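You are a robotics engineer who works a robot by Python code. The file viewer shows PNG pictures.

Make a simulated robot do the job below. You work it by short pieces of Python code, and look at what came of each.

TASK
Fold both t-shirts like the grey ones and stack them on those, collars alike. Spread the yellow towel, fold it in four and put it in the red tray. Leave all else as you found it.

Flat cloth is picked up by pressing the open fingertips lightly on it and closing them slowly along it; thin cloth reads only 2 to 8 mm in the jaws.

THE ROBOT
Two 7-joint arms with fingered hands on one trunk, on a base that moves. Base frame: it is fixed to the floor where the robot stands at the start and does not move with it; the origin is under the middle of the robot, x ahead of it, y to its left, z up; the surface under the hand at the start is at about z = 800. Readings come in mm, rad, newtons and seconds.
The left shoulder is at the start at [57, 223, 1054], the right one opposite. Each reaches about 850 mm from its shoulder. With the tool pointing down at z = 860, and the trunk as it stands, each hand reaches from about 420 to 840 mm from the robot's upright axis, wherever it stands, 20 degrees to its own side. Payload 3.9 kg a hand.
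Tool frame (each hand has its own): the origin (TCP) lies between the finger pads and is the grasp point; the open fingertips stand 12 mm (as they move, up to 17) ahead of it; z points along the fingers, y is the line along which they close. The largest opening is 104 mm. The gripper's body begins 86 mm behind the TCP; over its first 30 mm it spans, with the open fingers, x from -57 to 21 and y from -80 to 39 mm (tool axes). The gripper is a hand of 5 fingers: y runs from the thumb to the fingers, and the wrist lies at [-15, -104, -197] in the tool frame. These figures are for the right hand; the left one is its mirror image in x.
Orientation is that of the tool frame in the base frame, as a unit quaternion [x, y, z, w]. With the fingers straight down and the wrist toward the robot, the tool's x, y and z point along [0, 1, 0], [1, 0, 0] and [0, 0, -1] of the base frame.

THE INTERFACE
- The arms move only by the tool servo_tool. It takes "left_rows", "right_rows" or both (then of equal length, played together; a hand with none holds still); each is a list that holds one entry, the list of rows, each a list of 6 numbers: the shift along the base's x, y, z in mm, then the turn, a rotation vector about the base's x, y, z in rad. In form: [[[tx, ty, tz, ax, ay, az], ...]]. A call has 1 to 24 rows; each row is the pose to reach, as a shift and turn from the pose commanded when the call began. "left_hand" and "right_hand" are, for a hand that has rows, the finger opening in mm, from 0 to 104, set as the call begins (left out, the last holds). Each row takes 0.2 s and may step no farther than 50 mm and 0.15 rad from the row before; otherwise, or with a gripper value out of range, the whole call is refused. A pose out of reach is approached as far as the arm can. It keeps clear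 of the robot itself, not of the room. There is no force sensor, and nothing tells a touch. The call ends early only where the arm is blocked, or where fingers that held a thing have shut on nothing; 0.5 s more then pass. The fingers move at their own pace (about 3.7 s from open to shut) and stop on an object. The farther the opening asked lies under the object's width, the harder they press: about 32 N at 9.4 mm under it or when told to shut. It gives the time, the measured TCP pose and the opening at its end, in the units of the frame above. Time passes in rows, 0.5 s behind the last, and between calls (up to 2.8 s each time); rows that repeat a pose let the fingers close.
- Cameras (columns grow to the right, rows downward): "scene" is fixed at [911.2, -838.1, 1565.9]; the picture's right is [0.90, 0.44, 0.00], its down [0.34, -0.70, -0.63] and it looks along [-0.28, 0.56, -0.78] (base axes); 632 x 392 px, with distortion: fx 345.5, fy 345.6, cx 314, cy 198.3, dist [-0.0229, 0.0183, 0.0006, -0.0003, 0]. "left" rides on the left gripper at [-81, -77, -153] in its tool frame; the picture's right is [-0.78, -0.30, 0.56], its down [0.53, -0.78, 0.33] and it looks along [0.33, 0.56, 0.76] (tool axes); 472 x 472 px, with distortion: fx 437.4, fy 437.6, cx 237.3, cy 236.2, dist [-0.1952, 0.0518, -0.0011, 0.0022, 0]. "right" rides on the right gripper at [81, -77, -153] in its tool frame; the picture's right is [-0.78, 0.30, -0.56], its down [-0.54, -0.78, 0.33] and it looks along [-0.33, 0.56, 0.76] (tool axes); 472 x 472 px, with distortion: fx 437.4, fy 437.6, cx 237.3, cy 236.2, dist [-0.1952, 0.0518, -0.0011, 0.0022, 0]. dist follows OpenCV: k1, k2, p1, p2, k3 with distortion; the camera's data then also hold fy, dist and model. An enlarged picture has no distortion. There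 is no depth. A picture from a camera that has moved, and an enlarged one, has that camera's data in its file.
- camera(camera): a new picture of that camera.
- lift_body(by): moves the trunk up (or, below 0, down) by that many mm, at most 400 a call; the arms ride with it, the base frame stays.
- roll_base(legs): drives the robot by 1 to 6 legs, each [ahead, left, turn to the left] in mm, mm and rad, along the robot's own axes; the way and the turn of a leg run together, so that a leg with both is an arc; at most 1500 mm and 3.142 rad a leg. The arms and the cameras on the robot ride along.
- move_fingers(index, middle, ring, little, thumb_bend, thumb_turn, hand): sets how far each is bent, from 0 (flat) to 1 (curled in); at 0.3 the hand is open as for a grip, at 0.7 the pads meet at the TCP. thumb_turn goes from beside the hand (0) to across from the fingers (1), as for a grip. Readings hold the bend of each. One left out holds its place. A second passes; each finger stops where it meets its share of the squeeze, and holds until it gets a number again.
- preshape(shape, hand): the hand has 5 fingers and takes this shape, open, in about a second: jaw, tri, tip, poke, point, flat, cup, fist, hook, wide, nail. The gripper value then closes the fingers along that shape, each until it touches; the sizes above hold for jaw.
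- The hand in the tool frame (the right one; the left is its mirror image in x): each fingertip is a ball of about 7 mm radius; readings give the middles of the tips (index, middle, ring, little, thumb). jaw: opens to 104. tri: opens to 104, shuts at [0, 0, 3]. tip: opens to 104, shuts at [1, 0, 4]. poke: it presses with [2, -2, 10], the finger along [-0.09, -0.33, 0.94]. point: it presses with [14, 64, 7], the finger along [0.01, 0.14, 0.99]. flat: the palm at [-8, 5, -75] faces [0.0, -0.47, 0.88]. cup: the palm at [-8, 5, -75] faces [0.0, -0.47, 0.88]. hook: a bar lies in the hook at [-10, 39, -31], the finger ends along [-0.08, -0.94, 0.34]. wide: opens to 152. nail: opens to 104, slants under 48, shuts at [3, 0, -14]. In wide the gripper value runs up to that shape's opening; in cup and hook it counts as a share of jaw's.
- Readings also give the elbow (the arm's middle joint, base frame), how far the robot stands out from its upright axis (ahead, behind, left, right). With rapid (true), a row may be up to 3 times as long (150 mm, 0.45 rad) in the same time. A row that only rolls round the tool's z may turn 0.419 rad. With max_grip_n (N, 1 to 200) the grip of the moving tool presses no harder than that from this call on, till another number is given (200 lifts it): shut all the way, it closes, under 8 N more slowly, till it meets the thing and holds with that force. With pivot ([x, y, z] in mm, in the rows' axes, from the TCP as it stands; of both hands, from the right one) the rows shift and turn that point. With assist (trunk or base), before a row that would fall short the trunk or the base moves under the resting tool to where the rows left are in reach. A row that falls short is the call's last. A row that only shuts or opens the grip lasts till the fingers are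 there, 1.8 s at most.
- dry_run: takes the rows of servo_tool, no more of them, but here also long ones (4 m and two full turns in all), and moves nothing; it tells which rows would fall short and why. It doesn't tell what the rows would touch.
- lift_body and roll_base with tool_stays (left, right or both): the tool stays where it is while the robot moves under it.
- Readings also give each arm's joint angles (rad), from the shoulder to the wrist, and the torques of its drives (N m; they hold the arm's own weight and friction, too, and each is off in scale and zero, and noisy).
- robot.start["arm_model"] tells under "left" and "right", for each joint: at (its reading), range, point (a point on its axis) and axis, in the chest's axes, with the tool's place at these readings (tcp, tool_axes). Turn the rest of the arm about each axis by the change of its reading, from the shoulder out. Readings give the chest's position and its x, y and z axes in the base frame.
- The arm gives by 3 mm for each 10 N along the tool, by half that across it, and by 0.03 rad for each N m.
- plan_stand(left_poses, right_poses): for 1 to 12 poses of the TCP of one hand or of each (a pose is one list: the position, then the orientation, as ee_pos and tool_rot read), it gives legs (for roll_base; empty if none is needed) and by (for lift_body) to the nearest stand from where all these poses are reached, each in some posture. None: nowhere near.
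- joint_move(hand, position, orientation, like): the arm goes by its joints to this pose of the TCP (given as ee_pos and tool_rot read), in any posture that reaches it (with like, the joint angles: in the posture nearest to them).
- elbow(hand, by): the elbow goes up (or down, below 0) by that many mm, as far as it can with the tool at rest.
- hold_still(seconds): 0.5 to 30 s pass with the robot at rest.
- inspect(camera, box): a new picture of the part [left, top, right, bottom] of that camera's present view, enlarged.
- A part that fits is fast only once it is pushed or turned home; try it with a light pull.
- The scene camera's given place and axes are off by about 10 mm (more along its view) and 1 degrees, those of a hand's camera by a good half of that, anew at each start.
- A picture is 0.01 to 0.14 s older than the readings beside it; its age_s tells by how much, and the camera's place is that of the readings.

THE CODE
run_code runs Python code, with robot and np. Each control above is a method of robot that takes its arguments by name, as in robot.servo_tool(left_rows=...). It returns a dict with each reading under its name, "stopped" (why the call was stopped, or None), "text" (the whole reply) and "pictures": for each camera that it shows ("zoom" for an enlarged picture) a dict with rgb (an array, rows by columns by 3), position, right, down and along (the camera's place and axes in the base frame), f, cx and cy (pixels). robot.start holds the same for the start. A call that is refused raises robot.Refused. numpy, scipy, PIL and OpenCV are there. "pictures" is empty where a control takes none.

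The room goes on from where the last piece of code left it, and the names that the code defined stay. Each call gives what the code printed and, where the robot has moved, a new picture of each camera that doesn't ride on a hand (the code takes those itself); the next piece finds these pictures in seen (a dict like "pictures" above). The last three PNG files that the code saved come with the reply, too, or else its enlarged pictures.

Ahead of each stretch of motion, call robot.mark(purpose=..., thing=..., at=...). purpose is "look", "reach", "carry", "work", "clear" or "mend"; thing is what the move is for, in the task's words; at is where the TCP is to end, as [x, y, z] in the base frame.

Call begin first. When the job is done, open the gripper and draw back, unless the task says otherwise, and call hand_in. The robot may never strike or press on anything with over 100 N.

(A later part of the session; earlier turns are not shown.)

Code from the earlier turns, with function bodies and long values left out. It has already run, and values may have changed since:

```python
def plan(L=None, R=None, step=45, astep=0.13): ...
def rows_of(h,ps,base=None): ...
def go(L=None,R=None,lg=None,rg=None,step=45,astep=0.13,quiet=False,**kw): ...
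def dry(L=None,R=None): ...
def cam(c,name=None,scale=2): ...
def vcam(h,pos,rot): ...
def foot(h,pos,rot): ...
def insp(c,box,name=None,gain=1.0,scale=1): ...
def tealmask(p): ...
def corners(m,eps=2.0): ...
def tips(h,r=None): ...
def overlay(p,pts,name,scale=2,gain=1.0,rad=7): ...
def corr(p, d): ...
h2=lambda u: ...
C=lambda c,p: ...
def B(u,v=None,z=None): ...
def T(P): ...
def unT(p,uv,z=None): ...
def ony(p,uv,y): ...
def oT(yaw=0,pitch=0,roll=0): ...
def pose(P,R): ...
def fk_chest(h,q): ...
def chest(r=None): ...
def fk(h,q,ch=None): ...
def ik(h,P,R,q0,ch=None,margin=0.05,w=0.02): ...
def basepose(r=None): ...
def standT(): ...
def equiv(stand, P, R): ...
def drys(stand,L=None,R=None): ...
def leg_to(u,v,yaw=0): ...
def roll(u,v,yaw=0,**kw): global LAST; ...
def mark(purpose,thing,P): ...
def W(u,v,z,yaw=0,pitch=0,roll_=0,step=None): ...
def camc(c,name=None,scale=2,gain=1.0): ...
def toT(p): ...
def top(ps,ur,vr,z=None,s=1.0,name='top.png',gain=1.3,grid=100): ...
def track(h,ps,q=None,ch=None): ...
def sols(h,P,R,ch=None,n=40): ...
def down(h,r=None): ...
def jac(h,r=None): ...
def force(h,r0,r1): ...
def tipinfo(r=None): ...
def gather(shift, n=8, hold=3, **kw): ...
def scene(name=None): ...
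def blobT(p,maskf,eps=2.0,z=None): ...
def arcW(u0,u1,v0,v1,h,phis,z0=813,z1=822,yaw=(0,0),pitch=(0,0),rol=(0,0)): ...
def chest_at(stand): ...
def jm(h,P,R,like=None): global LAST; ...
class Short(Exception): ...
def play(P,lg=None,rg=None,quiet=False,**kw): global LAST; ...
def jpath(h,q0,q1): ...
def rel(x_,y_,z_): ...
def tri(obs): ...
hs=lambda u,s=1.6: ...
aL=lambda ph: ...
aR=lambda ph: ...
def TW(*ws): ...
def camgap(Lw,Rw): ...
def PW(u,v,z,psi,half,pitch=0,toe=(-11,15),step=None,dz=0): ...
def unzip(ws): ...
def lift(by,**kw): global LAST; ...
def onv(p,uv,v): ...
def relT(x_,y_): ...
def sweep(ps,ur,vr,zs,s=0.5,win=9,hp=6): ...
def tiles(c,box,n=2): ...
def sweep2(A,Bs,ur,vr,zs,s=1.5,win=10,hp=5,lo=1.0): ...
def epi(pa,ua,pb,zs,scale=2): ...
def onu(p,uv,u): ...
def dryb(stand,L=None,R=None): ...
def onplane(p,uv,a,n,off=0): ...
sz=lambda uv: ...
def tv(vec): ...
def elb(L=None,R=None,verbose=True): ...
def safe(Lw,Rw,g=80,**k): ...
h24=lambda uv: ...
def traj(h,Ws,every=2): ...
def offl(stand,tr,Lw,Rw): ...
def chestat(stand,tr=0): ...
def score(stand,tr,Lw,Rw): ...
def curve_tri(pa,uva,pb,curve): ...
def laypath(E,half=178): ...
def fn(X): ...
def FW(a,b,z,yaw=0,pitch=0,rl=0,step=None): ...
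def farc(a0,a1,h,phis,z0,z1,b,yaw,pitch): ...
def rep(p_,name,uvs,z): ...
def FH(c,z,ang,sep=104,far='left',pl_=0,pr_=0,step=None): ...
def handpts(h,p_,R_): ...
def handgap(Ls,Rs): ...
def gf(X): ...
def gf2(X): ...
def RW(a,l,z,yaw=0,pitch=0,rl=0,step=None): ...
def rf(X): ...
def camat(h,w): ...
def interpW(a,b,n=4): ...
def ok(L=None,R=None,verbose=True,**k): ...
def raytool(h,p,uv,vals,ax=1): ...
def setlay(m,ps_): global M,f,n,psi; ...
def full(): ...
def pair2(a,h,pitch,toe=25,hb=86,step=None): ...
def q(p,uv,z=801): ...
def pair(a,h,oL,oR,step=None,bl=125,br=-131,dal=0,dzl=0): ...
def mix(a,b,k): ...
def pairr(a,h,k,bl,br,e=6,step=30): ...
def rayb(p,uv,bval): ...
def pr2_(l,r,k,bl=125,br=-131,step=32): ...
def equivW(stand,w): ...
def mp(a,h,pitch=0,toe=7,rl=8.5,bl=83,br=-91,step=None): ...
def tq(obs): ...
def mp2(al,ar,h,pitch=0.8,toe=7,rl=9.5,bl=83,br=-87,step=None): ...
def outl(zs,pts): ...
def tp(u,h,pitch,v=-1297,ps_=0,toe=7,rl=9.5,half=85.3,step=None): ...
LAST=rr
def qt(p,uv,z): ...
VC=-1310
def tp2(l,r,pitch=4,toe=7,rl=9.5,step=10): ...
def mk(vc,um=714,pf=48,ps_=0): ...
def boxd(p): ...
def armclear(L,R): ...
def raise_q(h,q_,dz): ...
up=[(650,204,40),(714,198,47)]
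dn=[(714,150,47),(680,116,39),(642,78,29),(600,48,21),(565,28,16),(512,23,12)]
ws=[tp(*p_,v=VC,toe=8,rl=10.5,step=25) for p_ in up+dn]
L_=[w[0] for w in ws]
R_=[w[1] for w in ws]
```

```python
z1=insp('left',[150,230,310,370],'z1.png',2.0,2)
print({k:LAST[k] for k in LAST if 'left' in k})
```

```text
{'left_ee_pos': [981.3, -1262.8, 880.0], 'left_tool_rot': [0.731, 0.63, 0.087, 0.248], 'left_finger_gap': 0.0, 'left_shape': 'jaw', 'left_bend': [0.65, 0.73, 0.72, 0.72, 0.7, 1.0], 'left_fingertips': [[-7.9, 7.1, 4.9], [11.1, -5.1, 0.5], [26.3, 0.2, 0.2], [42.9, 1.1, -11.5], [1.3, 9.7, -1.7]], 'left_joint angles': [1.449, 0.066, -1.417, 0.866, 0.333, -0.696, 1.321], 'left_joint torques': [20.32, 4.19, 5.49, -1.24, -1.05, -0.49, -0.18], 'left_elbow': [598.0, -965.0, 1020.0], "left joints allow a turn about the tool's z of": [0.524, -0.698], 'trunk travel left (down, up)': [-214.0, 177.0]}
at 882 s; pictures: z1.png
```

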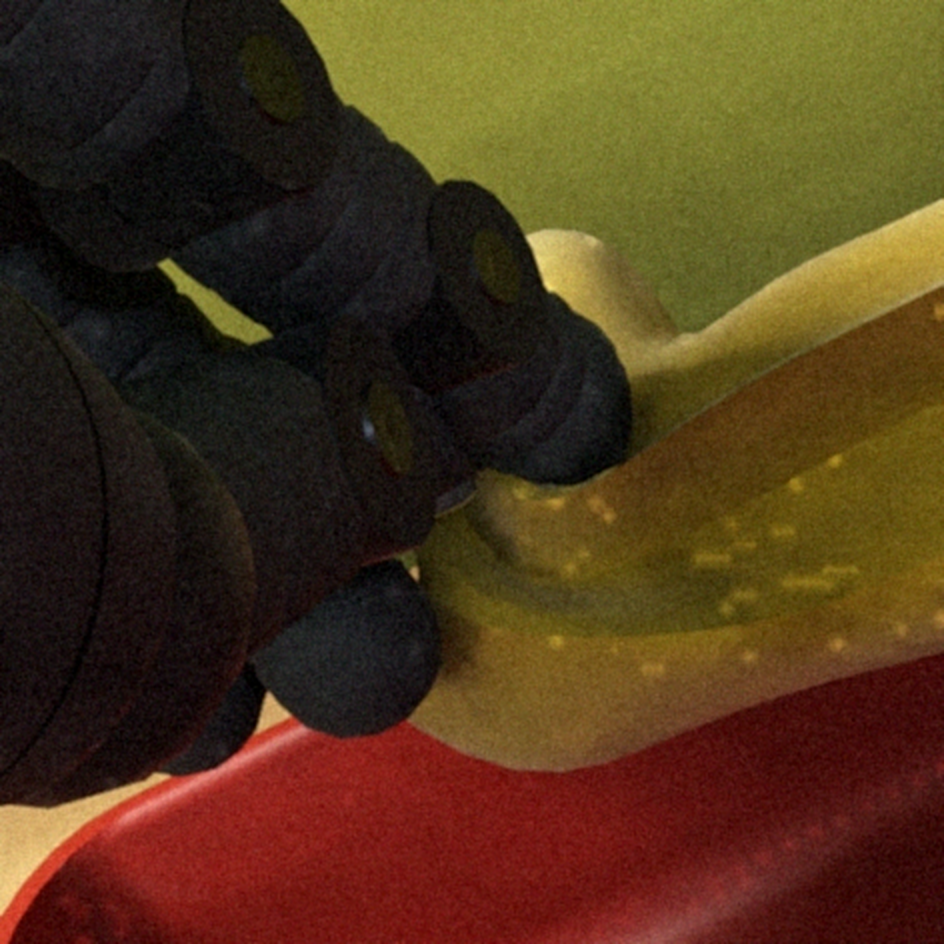

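```python
mark('carry','yellow towel',(512,VC,826))
r=go(L_[5:],R_[5:])
tipinfo()
pl=camc('left','l.png',gain=1.3); pr=camc('right','r.png',gain=1.5)
```

```text
t=883.6 stopped=None
 left pos [851.6, -1254.5, 826.4] gap 0.0  elbow [594.0, -904.0, 1001.0] err [-0.1 -2.   0.4]
 right pos [841.7, -1420.9, 826.7] gap 0.0  elbow [429.0, -1610.0, 968.0] err [0.  1.9 0.7]
 base [216.5, -1152.7, -0.102] chest [219.3, -1152.9, 1097.0] trunk [-214.0, 177.0]
left tcp [  512.1 -1226.7   826.4] tips z [817.6 816.7 814.5 822.9 822.8] bend [0.66, 0.74, 0.72, 0.72, 0.7, 1.0] gap 0.0 tq [17.14, 2.84, 6.03, -0.81, -1.16, -0.7, -0.22]
right tcp [  511.9 -1393.4   826.7] tips z [816.5 815.1 814.3 824.  816.6] bend [0.69, 0.71, 0.72, 0.72, 0.69, 1.0] gap 0.0 tq [14.8, 5.84, 5.67, -0.98, -0.99, -0.56, -0.38]
at 884 s; pictures: scene, l.png, r.png
```

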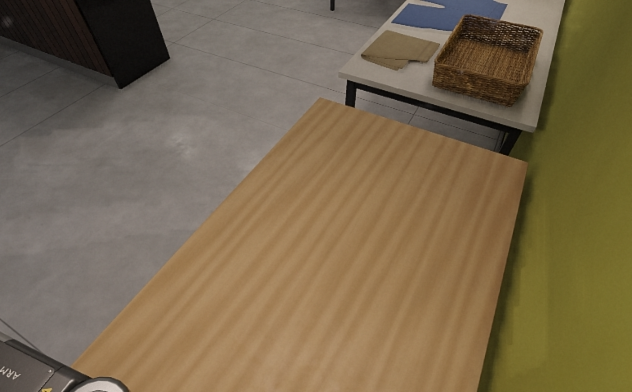

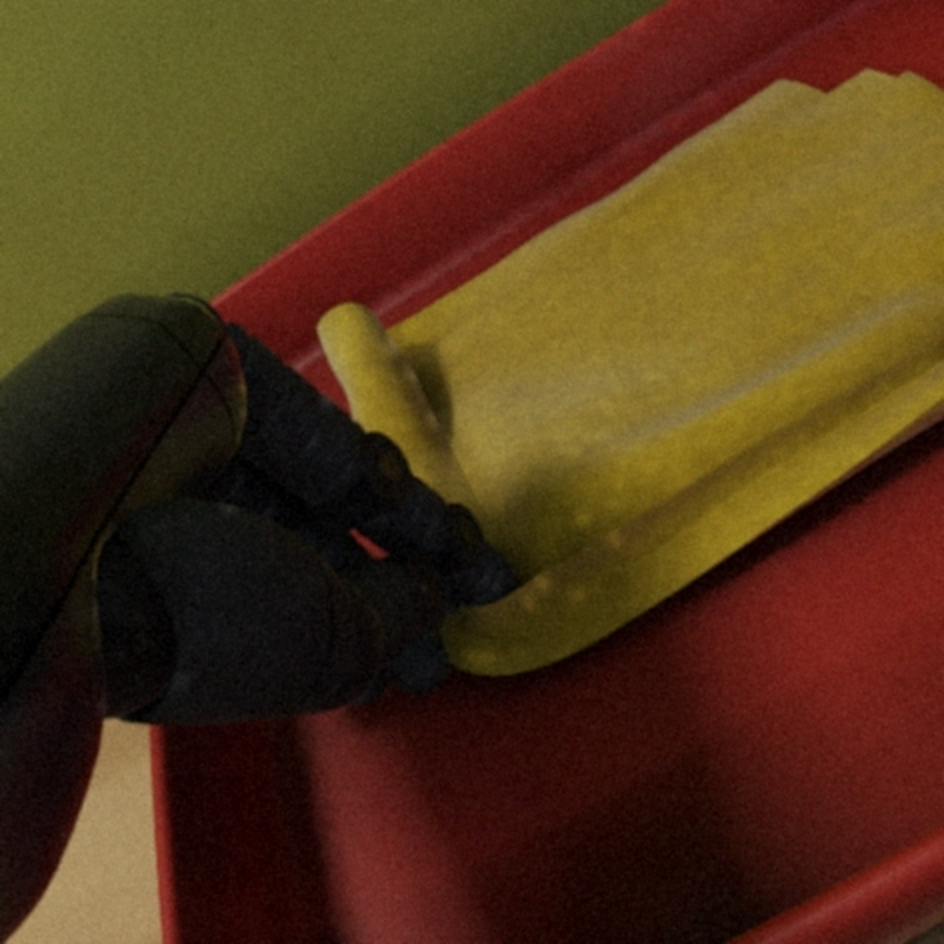

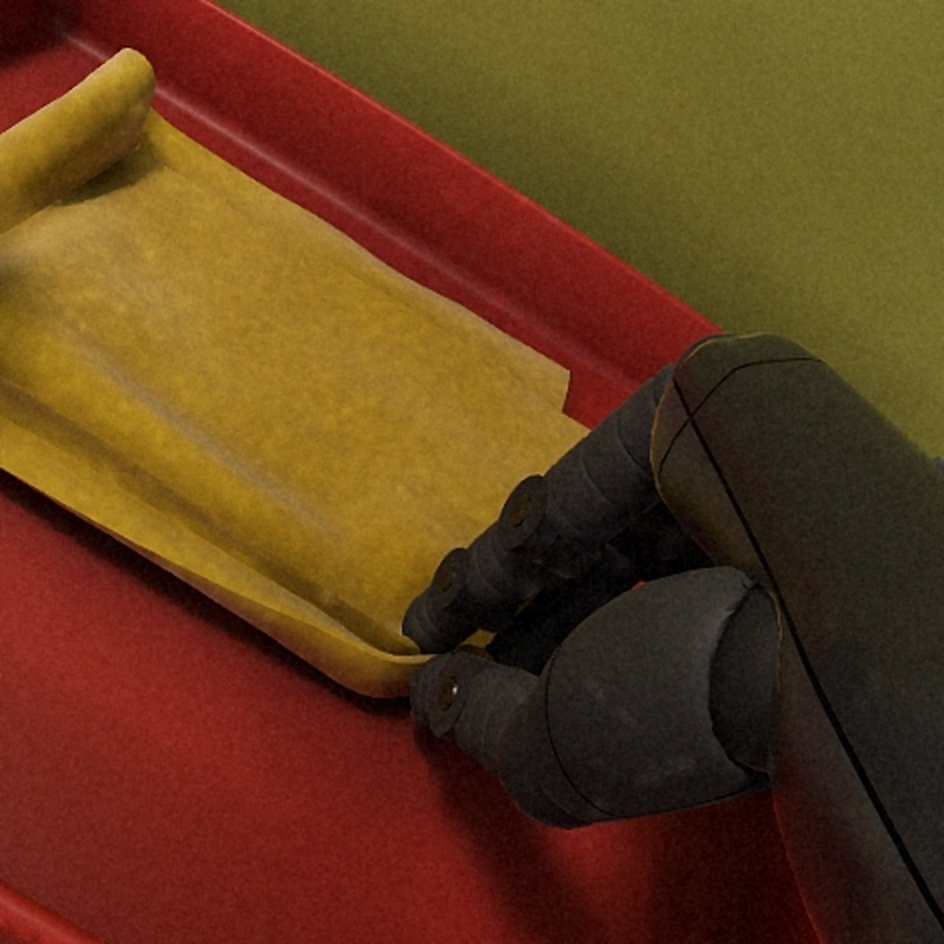

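```python
z1=insp('right',[0,0,150,150],'z1.png',1.8,2)
z2=insp('left',[130,130,290,290],'z2.png',1.5,2)
z3=insp('left',[352,0,472,120],'z3.png',1.5,2)
for nm,uv in [('C',(783,80)),('B',(868,70)),('A',(910,72))]:
    print(nm,qt(pl,uv,808))
print(qt(pr,(570,371),808), qt(pr,(160,112),808))
print('curl tip',tri([(pl,h2((350,305))),(pr,h2((135,50)))]))
```

```text
C [654.7, -1395.7]
B [633.2, -1415.5]
A [620.1, -1422.2]
[653.7, -1397.2] [654.3, -1225.7]
curl tip (array([  606.5, -1236.7,   851.7]), [1.3, 1.3])
at 884 s; pictures: z1.png, z2.png, z3.png
```

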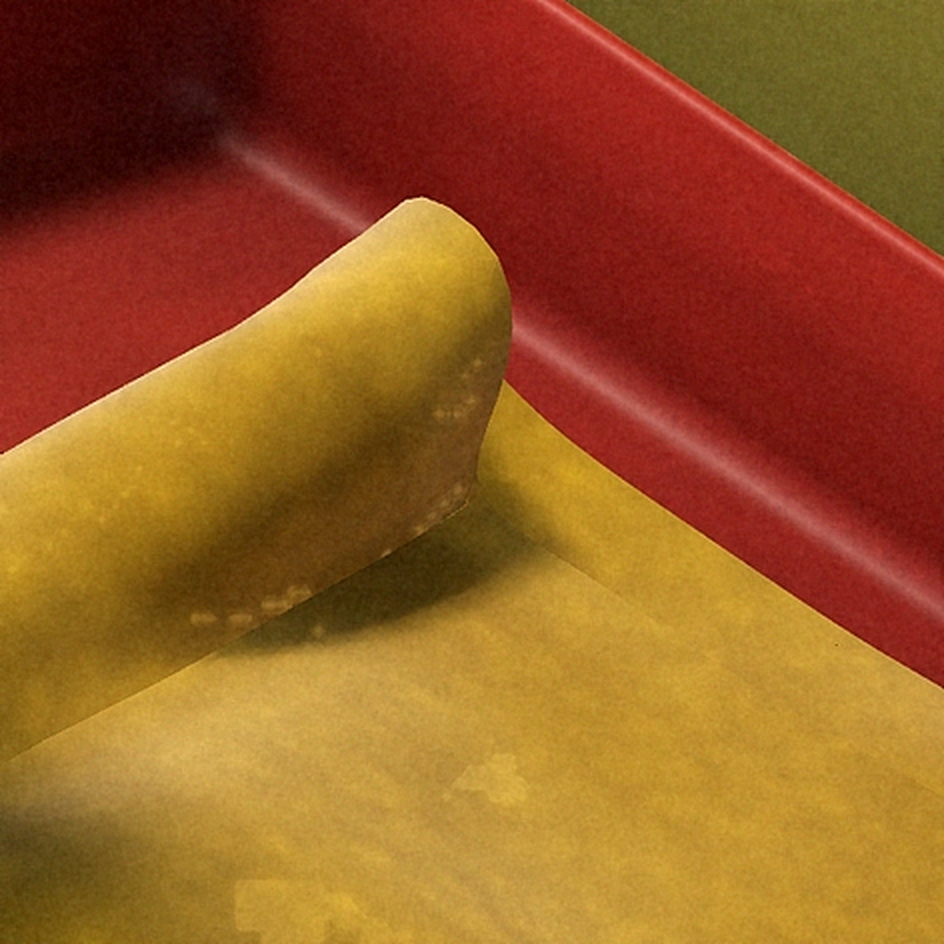

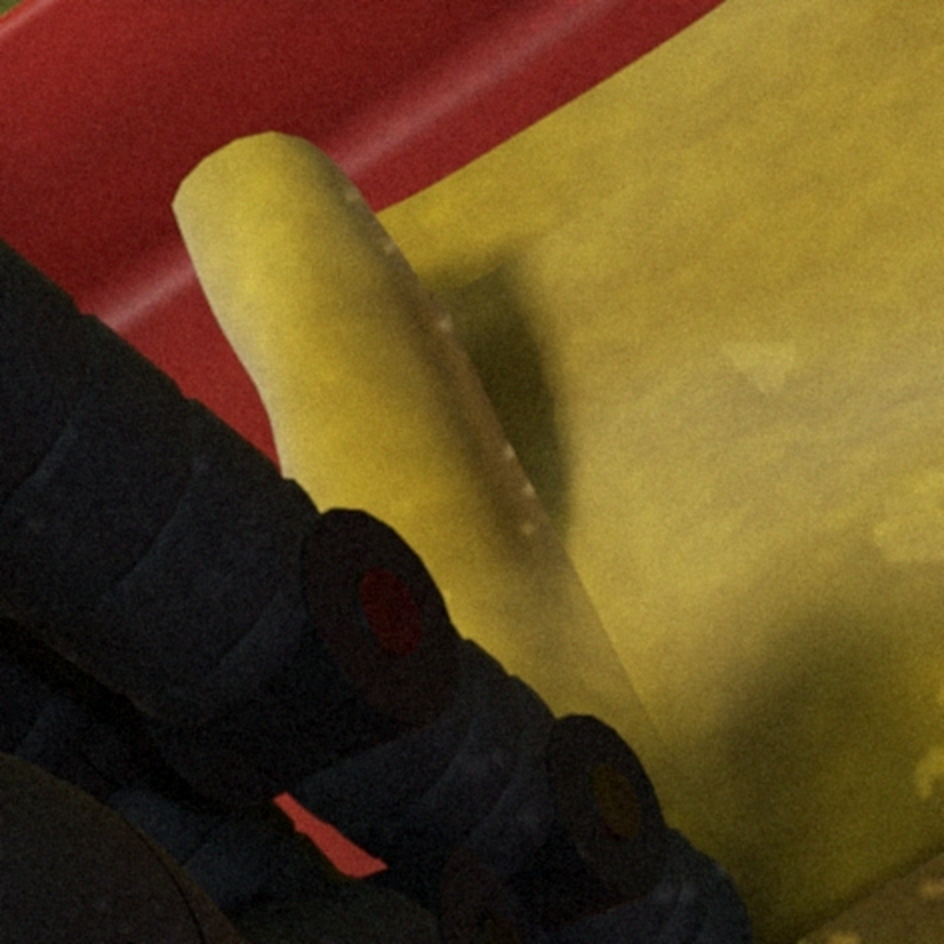

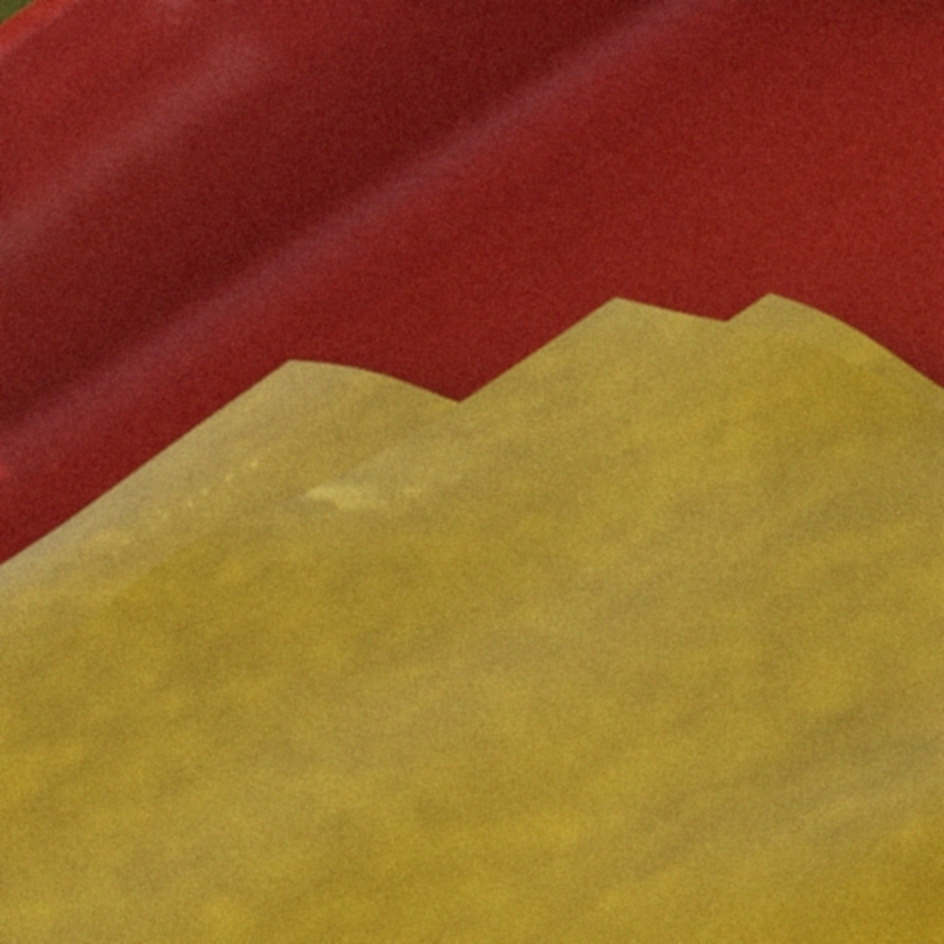

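```python
w1=tp(506,26,11,v=VC,toe=8,rl=10.5,step=1.0)
w2=tp(500,62,10,v=VC,toe=8,rl=10.5,step=12)
Lw=[w1[0],w2[0]]; Rw=[w1[1],w2[1]]
print(ok(Lw,Rw),armclear(Lw,Rw))
mark('clear','yellow towel',(500,VC,865))
r=go(Lw,Rw,lg=38,rg=36)
tipinfo()
pl=camc('left','l.png',gain=1.3); pr=camc('right','r.png',gain=1.5)
```

```text
True {'left': ((101, array([ 235., -891., 1001.]), array([  376., -1159.,   992.])), (140, array([ 240., -886., 1022.]), array([  371., -1159.,  1035.]))), 'right': ((89, array([  111., -1606.,   969.]), array([  376., -1461.,   992.])), (125, array([  113., -1613.,   986.]), array([  371., -1461.,  1035.])))}
t=887.2 stopped=None
 left pos [841.1, -1252.7, 862.3] gap 39.2  elbow [598.0, -899.0, 1024.0] err [ 1.4 -0.9 -2.7]
 right pos [830.7, -1423.9, 863.0] gap 37.4  elbow [430.0, -1617.0, 986.0] err [ 1.  -1.8 -2. ]
 base [216.5, -1152.7, -0.102] chest [219.6, -1153.1, 1098.0] trunk [-214.0, 177.0]
left tcp [  501.5 -1225.5   862.3] tips z [856.4 854.  854.7 864.7 847.5] bend [0.55, 0.55, 0.56, 0.55, 0.55, 1.0] gap 39.2 tq [18.5, 0.51, 7.56, 0.75, -0.66, 0.61, -0.06]
right tcp [  501.1 -1397.    863. ] tips z [857.2 854.7 854.6 865.1 848.4] bend [0.56, 0.56, 0.56, 0.56, 0.56, 1.0] gap 37.4 tq [15.93, 1.52, 6.37, 2.06, -0.2, 0.75, -0.04]
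at 887 s; pictures: scene, l.png, r.png
```

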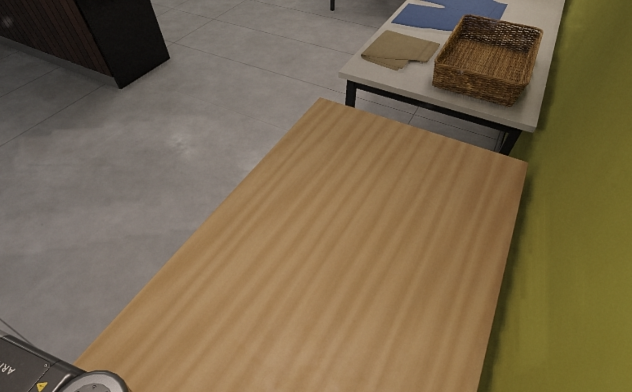

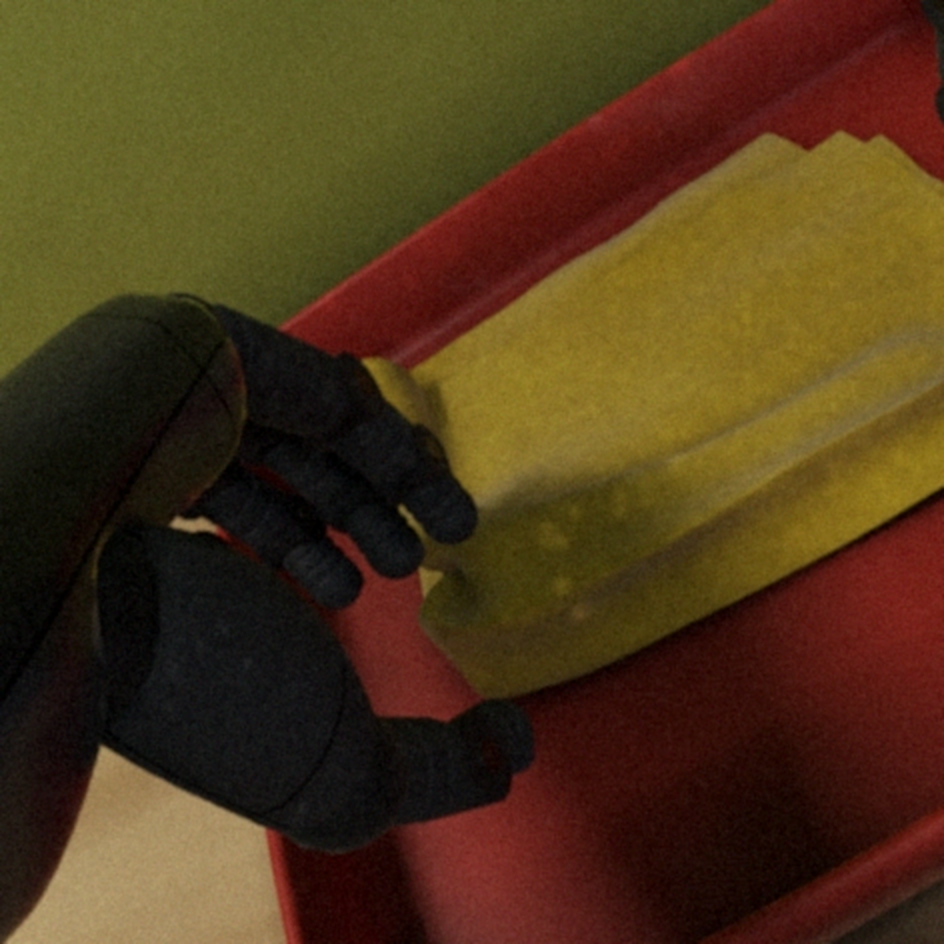

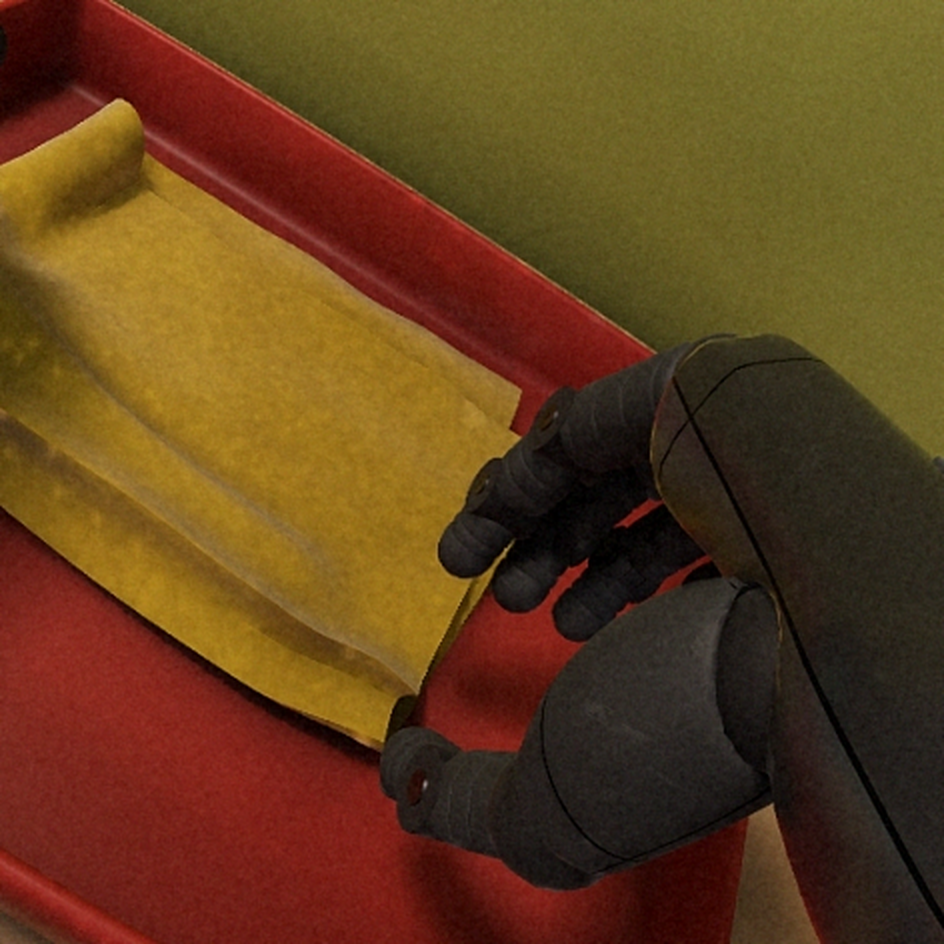

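```python
pl=camc('left','l.png',gain=1.3); pr=camc('right','r.png',gain=1.5)
z1=insp('right',[0,20,160,180],'z1.png',1.8,2)
z2=insp('left',[140,160,330,350],'z2.png',1.8,2)
```

```text
at 887 s; pictures: r.png, z1.png, z2.png
```

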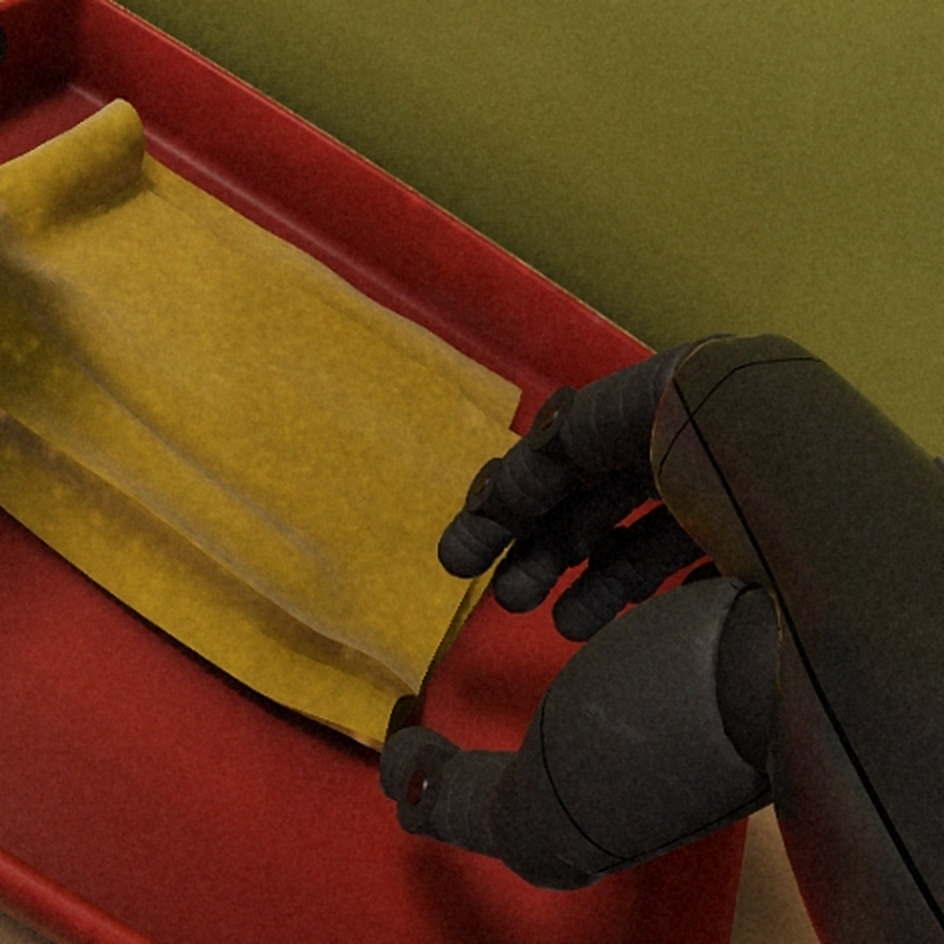

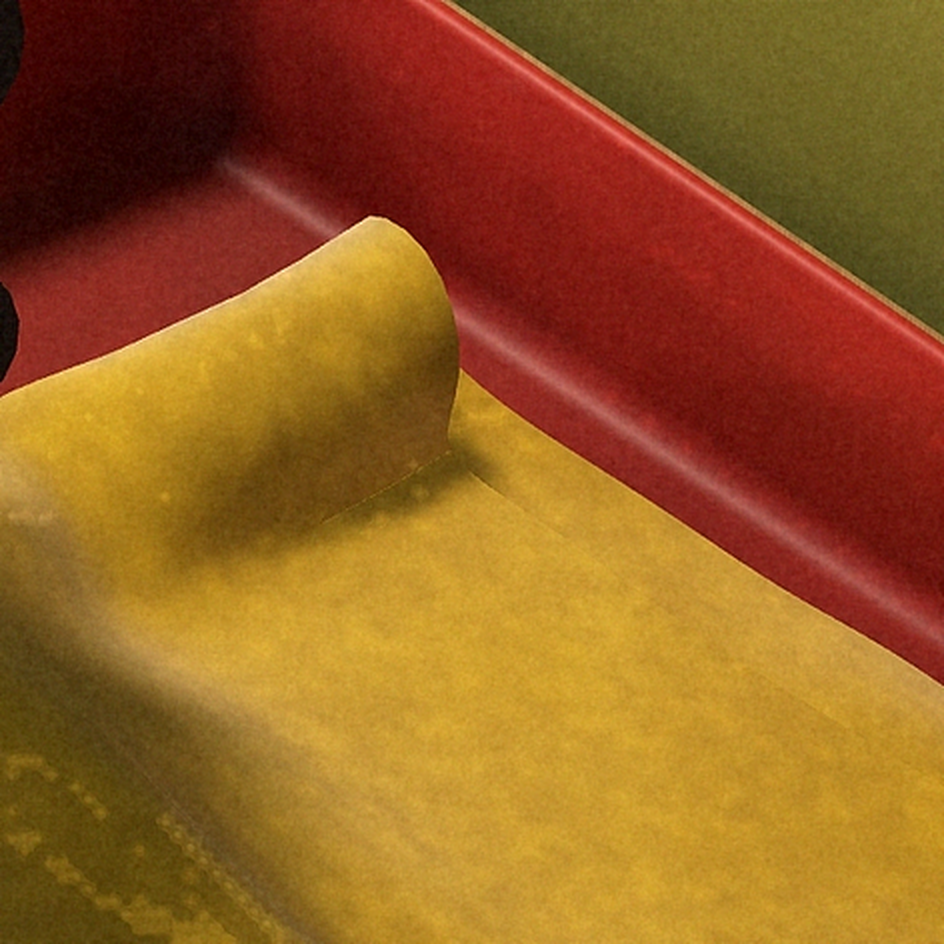

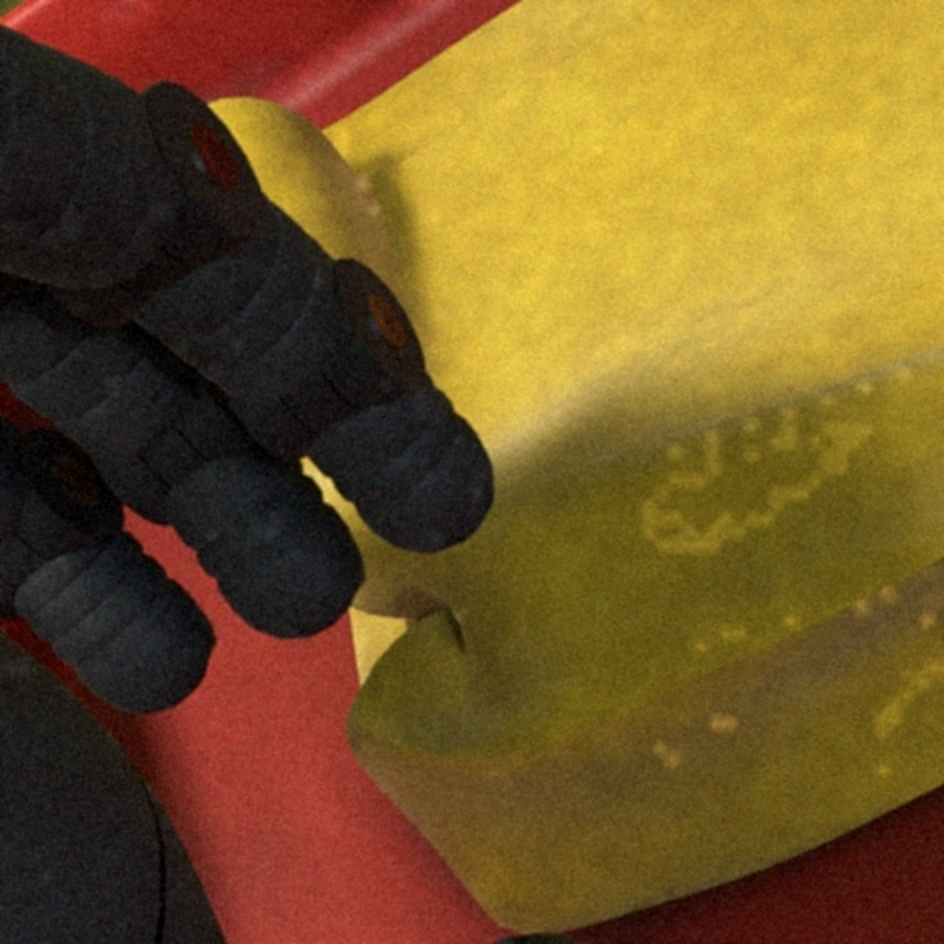

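```python
print('top far',tri([(pl,h2((375,358))),(pr,h2((124,100)))]))
for z in (810,815,820): print(z,'base far',qt(pr,(145,178),z),'base near',qt(pr,(60,218),z))
print('near-left corner', [qt(pl,(490,698),z) for z in (810,820,830)], 'near-right',[qt(pr,(380,745),z) for z in (810,820,830)])
```

```text
top far (array([  614. , -1229.4,   852.9]), [1.2, 1.2])
810 base far [639.6, -1230.8] base near [598.2, -1224.4]
815 base far [633.7, -1233.8] base near [593.3, -1227.6]
820 base far [627.8, -1236.8] base near [588.4, -1230.7]
near-left corner [[513.6, -1212.0], [507.4, -1214.8], [501.2, -1217.7]] near-right [[497.6, -1399.9], [492.6, -1397.8], [487.5, -1395.8]]
at 887 s; pictures: none, as the robot has not moved
```

```python
Ls=[W(585,-1290,885,-8,19,-10.5,25),W(594,-1297,845,-8,20,-10.5,15),W(594,-1285,838,-8,20,-10.5,10),W(594,-1245,837,-8,20,-10.5,8),W(594,-1228,834,-8,20,-10.5,6),W(590,-1226,885,-8,19,-10.5,15)]
for rp in [(490,-1440,940,14,10,10.5),(490,-1450,930,16,10,14),(500,-1460,930,18,12,14),(500,-1470,920,20,12,14)]:
    Rs=[W(*rp)]*len(Ls)
    P=plan(Ls,Rs)
    print(rp,min(camgap(P['left'],P['right'])),safe(Ls,Rs,70),armclear(Ls,Rs)['right'])
```

```text
(490, -1440, 940, 14, 10, 10.5) 92 True ((139, array([  111., -1619.,   993.]), array([  370., -1472.,  1050.])), (162, array([  103., -1635.,  1021.]), array([  368., -1519.,  1110.])))
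(490, -1450, 930, 16, 10, 14) 96 True ((139, array([  109., -1620.,   992.]), array([  371., -1477.,  1048.])), (159, array([   98., -1638.,  1016.]), array([  374., -1543.,  1097.])))
(500, -1460, 930, 18, 12, 14) 98 True ((139, array([  109., -1620.,   992.]), array([  372., -1480.,  1047.])), (159, array([   99., -1637.,  1015.]), array([  381., -1558.,  1093.])))
(500, -1470, 920, 20, 12, 14) 101 True ((138, array([  108., -1621.,   992.]), array([  373., -1483.,  1045.])), (157, array([   97., -1638.,  1013.]), array([  385., -1572.,  1083.])))
at 887 s; pictures: scene
```

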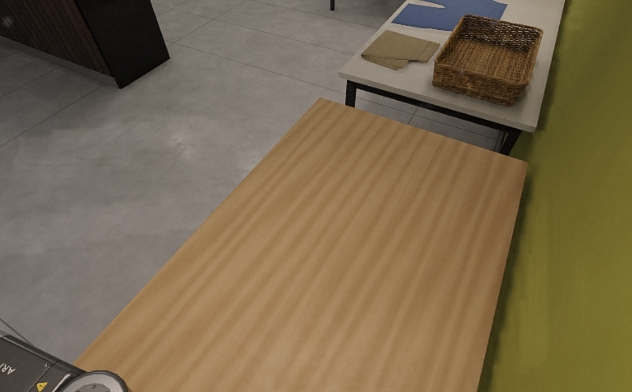

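```python
mark('reach','yellow towel',(594,-1297,845))
Lw=[W(522,-1243,884,-8,13,-10.5,25)]+Ls[:2]
Rw=[W(501,-1420,895,12,10,12),W(500,-1468,920,20,12,14),W(500,-1470,920,20,12,14)]
print(safe(Lw,Rw,70))
if safe(Lw,Rw,70):
    r=go(Lw,Rw,lg=14,rg=60)
    tipinfo()
    pl=camc('left','l.png',gain=1.3); pr=camc('right','r.png',gain=1.5)
```

```text
True
t=890.1 stopped=None
 left pos [931.2, -1330.4, 842.5] gap 13.7  elbow [589.0, -1017.0, 1025.0] err [ 1.9 -0.9 -2.5]
 right pos [826.8, -1497.5, 918.0] gap 59.0  elbow [412.0, -1640.0, 1013.0] err [ 1.5 -0.8 -2. ]
 base [216.5, -1152.7, -0.102] chest [219.5, -1154.0, 1098.3] trunk [-214.0, 177.0]
left tcp [  596.  -1297.8   842.5] tips z [837.9 834.5 833.7 843.6 828.3] bend [0.65, 0.65, 0.65, 0.64, 0.65, 1.0] gap 13.7 tq [19.51, -1.4, 4.98, 0.82, -0.63, 0.57, -0.02]
right tcp [  501.5 -1470.7   918. ] tips z [916.  911.7 911.4 919.6 900.4] bend [0.47, 0.47, 0.47, 0.47, 0.48, 1.0] gap 59.0 tq [15.21, 2.12, 6.22, 1.9, 0.27, 0.89, -0.06]
at 890 s; pictures: scene, l.png, r.png
```

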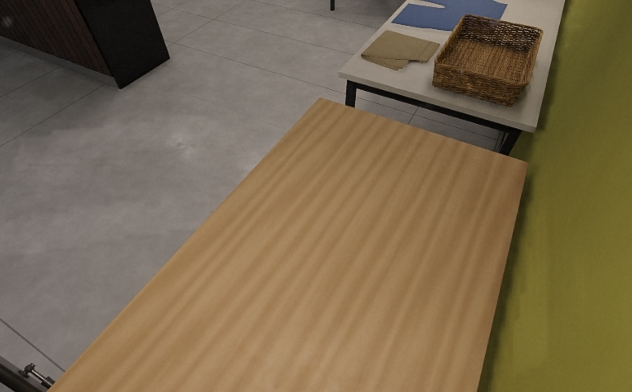

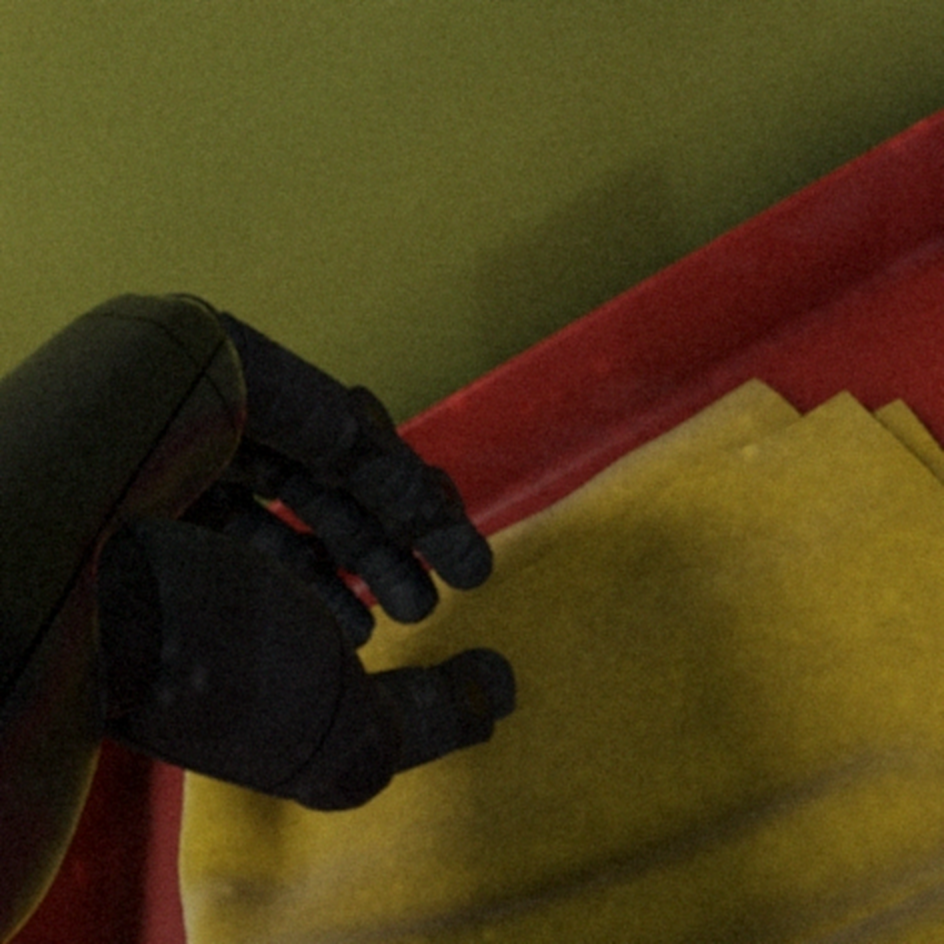

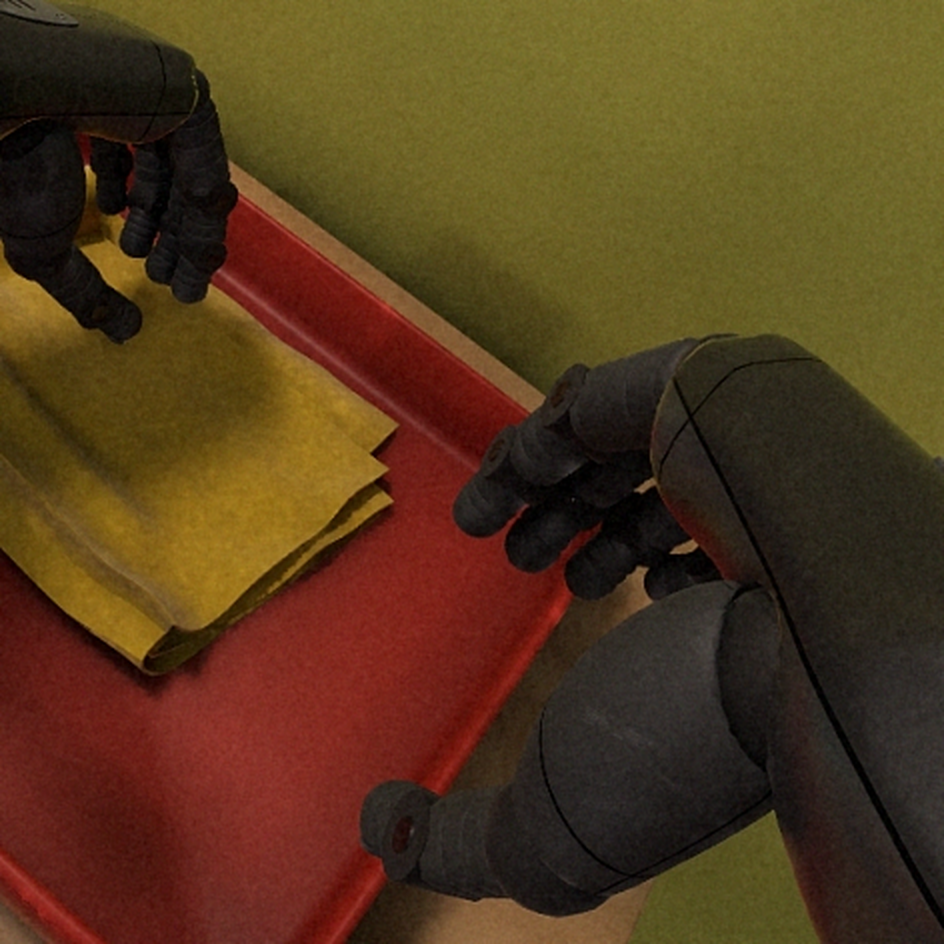

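```python
for nm,a,b in [('C',(755,378),(397,425)),('top',(847,390),(390,469)),('A',(902,400),(393,498))]:
    print(nm,tri([(pl,h2(a)),(pr,h2(b))]))
z1=insp('right',[50,180,230,360],'z1.png',1.8,2)
z2=insp('right',[0,60,130,190],'z2.png',2.2,2)
```

```text
C (array([  659.3, -1393. ,   806.8]), [1.0, 1.0])
top (array([  630.1, -1406.8,   812.4]), [0.7, 0.7])
A (array([  620.2, -1416. ,   809.7]), [0.2, 0.2])
at 890 s; pictures: z1.png, z2.png
```

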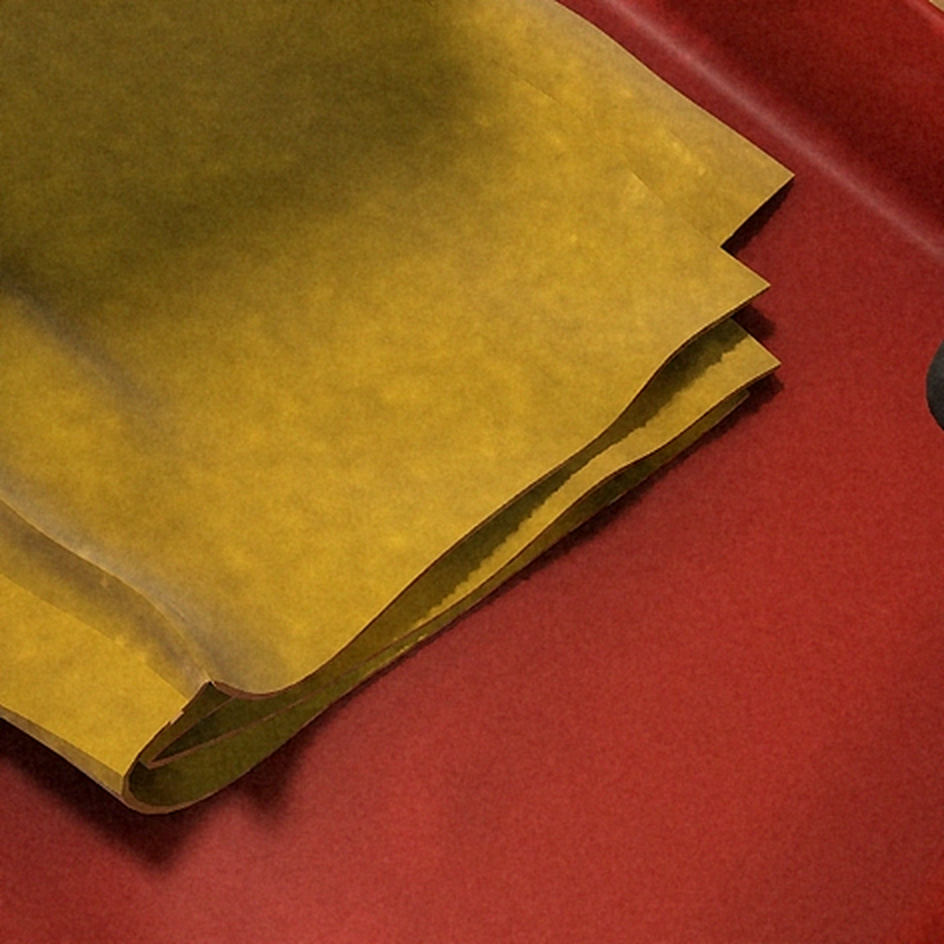

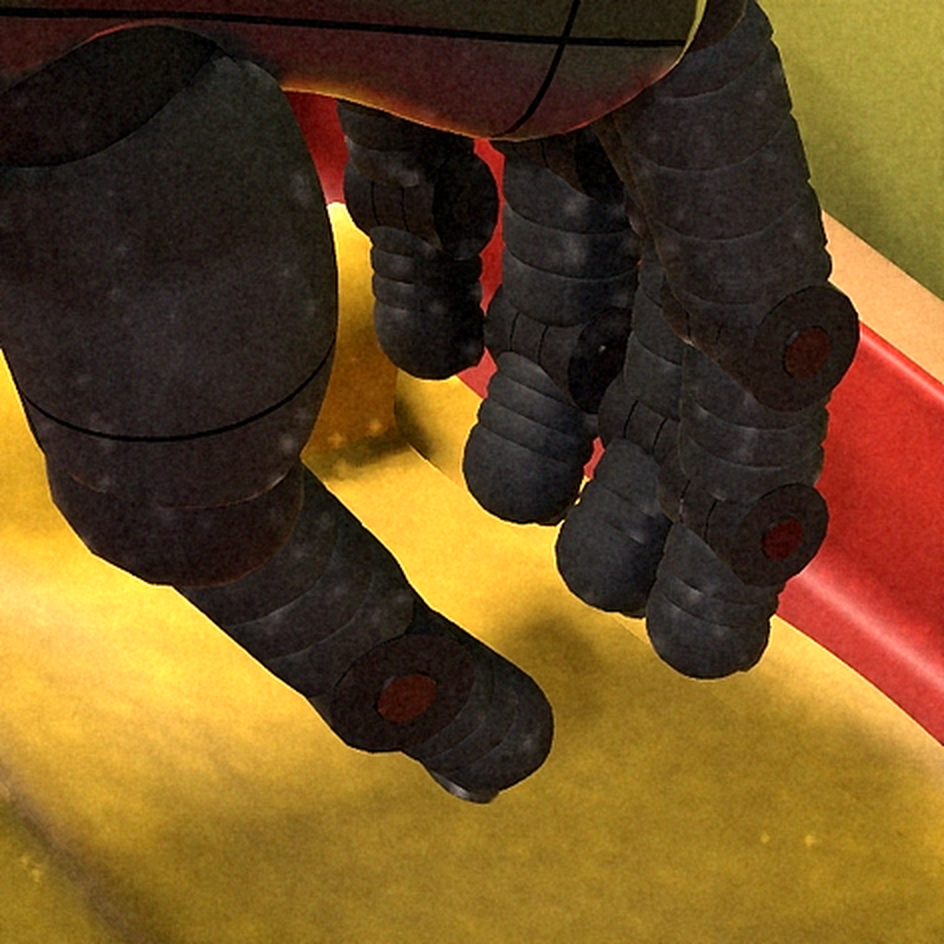

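```python
mark('work','yellow towel',(586,-1222,840))
Lw=[W(587,-1280,843,-8,19,-10.5,10),W(586,-1245,842,-8,19,-10.5,9),W(586,-1224,839,-8,19,-10.5,7),W(583,-1221,848,-8,19,-10.5,9),W(560,-1222,900,-8,16,-10.5,20)]
if ok(Lw,None):
    r=go(Lw,None)
    tipinfo()
    pl=camc('left','l.png',gain=1.3); pr=camc('right','r.png',gain=1.5)
```

```text
t=893.6 stopped=None
 left pos [901.3, -1252.8, 897.2] gap 13.7  elbow [606.0, -916.0, 1054.0] err [ 1.6 -0.1 -2.8]
 right pos [826.7, -1497.4, 918.3] gap 59.0  elbow [413.0, -1640.0, 1013.0] err [ 1.4 -0.7 -1.7]
 base [216.5, -1152.7, -0.102] chest [219.8, -1153.4, 1097.0] trunk [-214.0, 177.0]
left tcp [  561.6 -1222.1   897.2] tips z [891.5 888.3 887.6 897.7 883.9] bend [0.65, 0.65, 0.65, 0.64, 0.65, 1.0] gap 13.7 tq [18.94, -0.35, 7.15, 0.06, -0.63, 0.64, -0.07]
right tcp [  501.4 -1470.6   918.3] tips z [916.4 912.  911.8 920.  900.6] bend [0.47, 0.47, 0.47, 0.47, 0.48, 1.0] gap 59.0 tq [15.59, 2.81, 6.37, 1.7, 0.29, 0.84, -0.09]
at 894 s; pictures: scene, l.png, r.png
```

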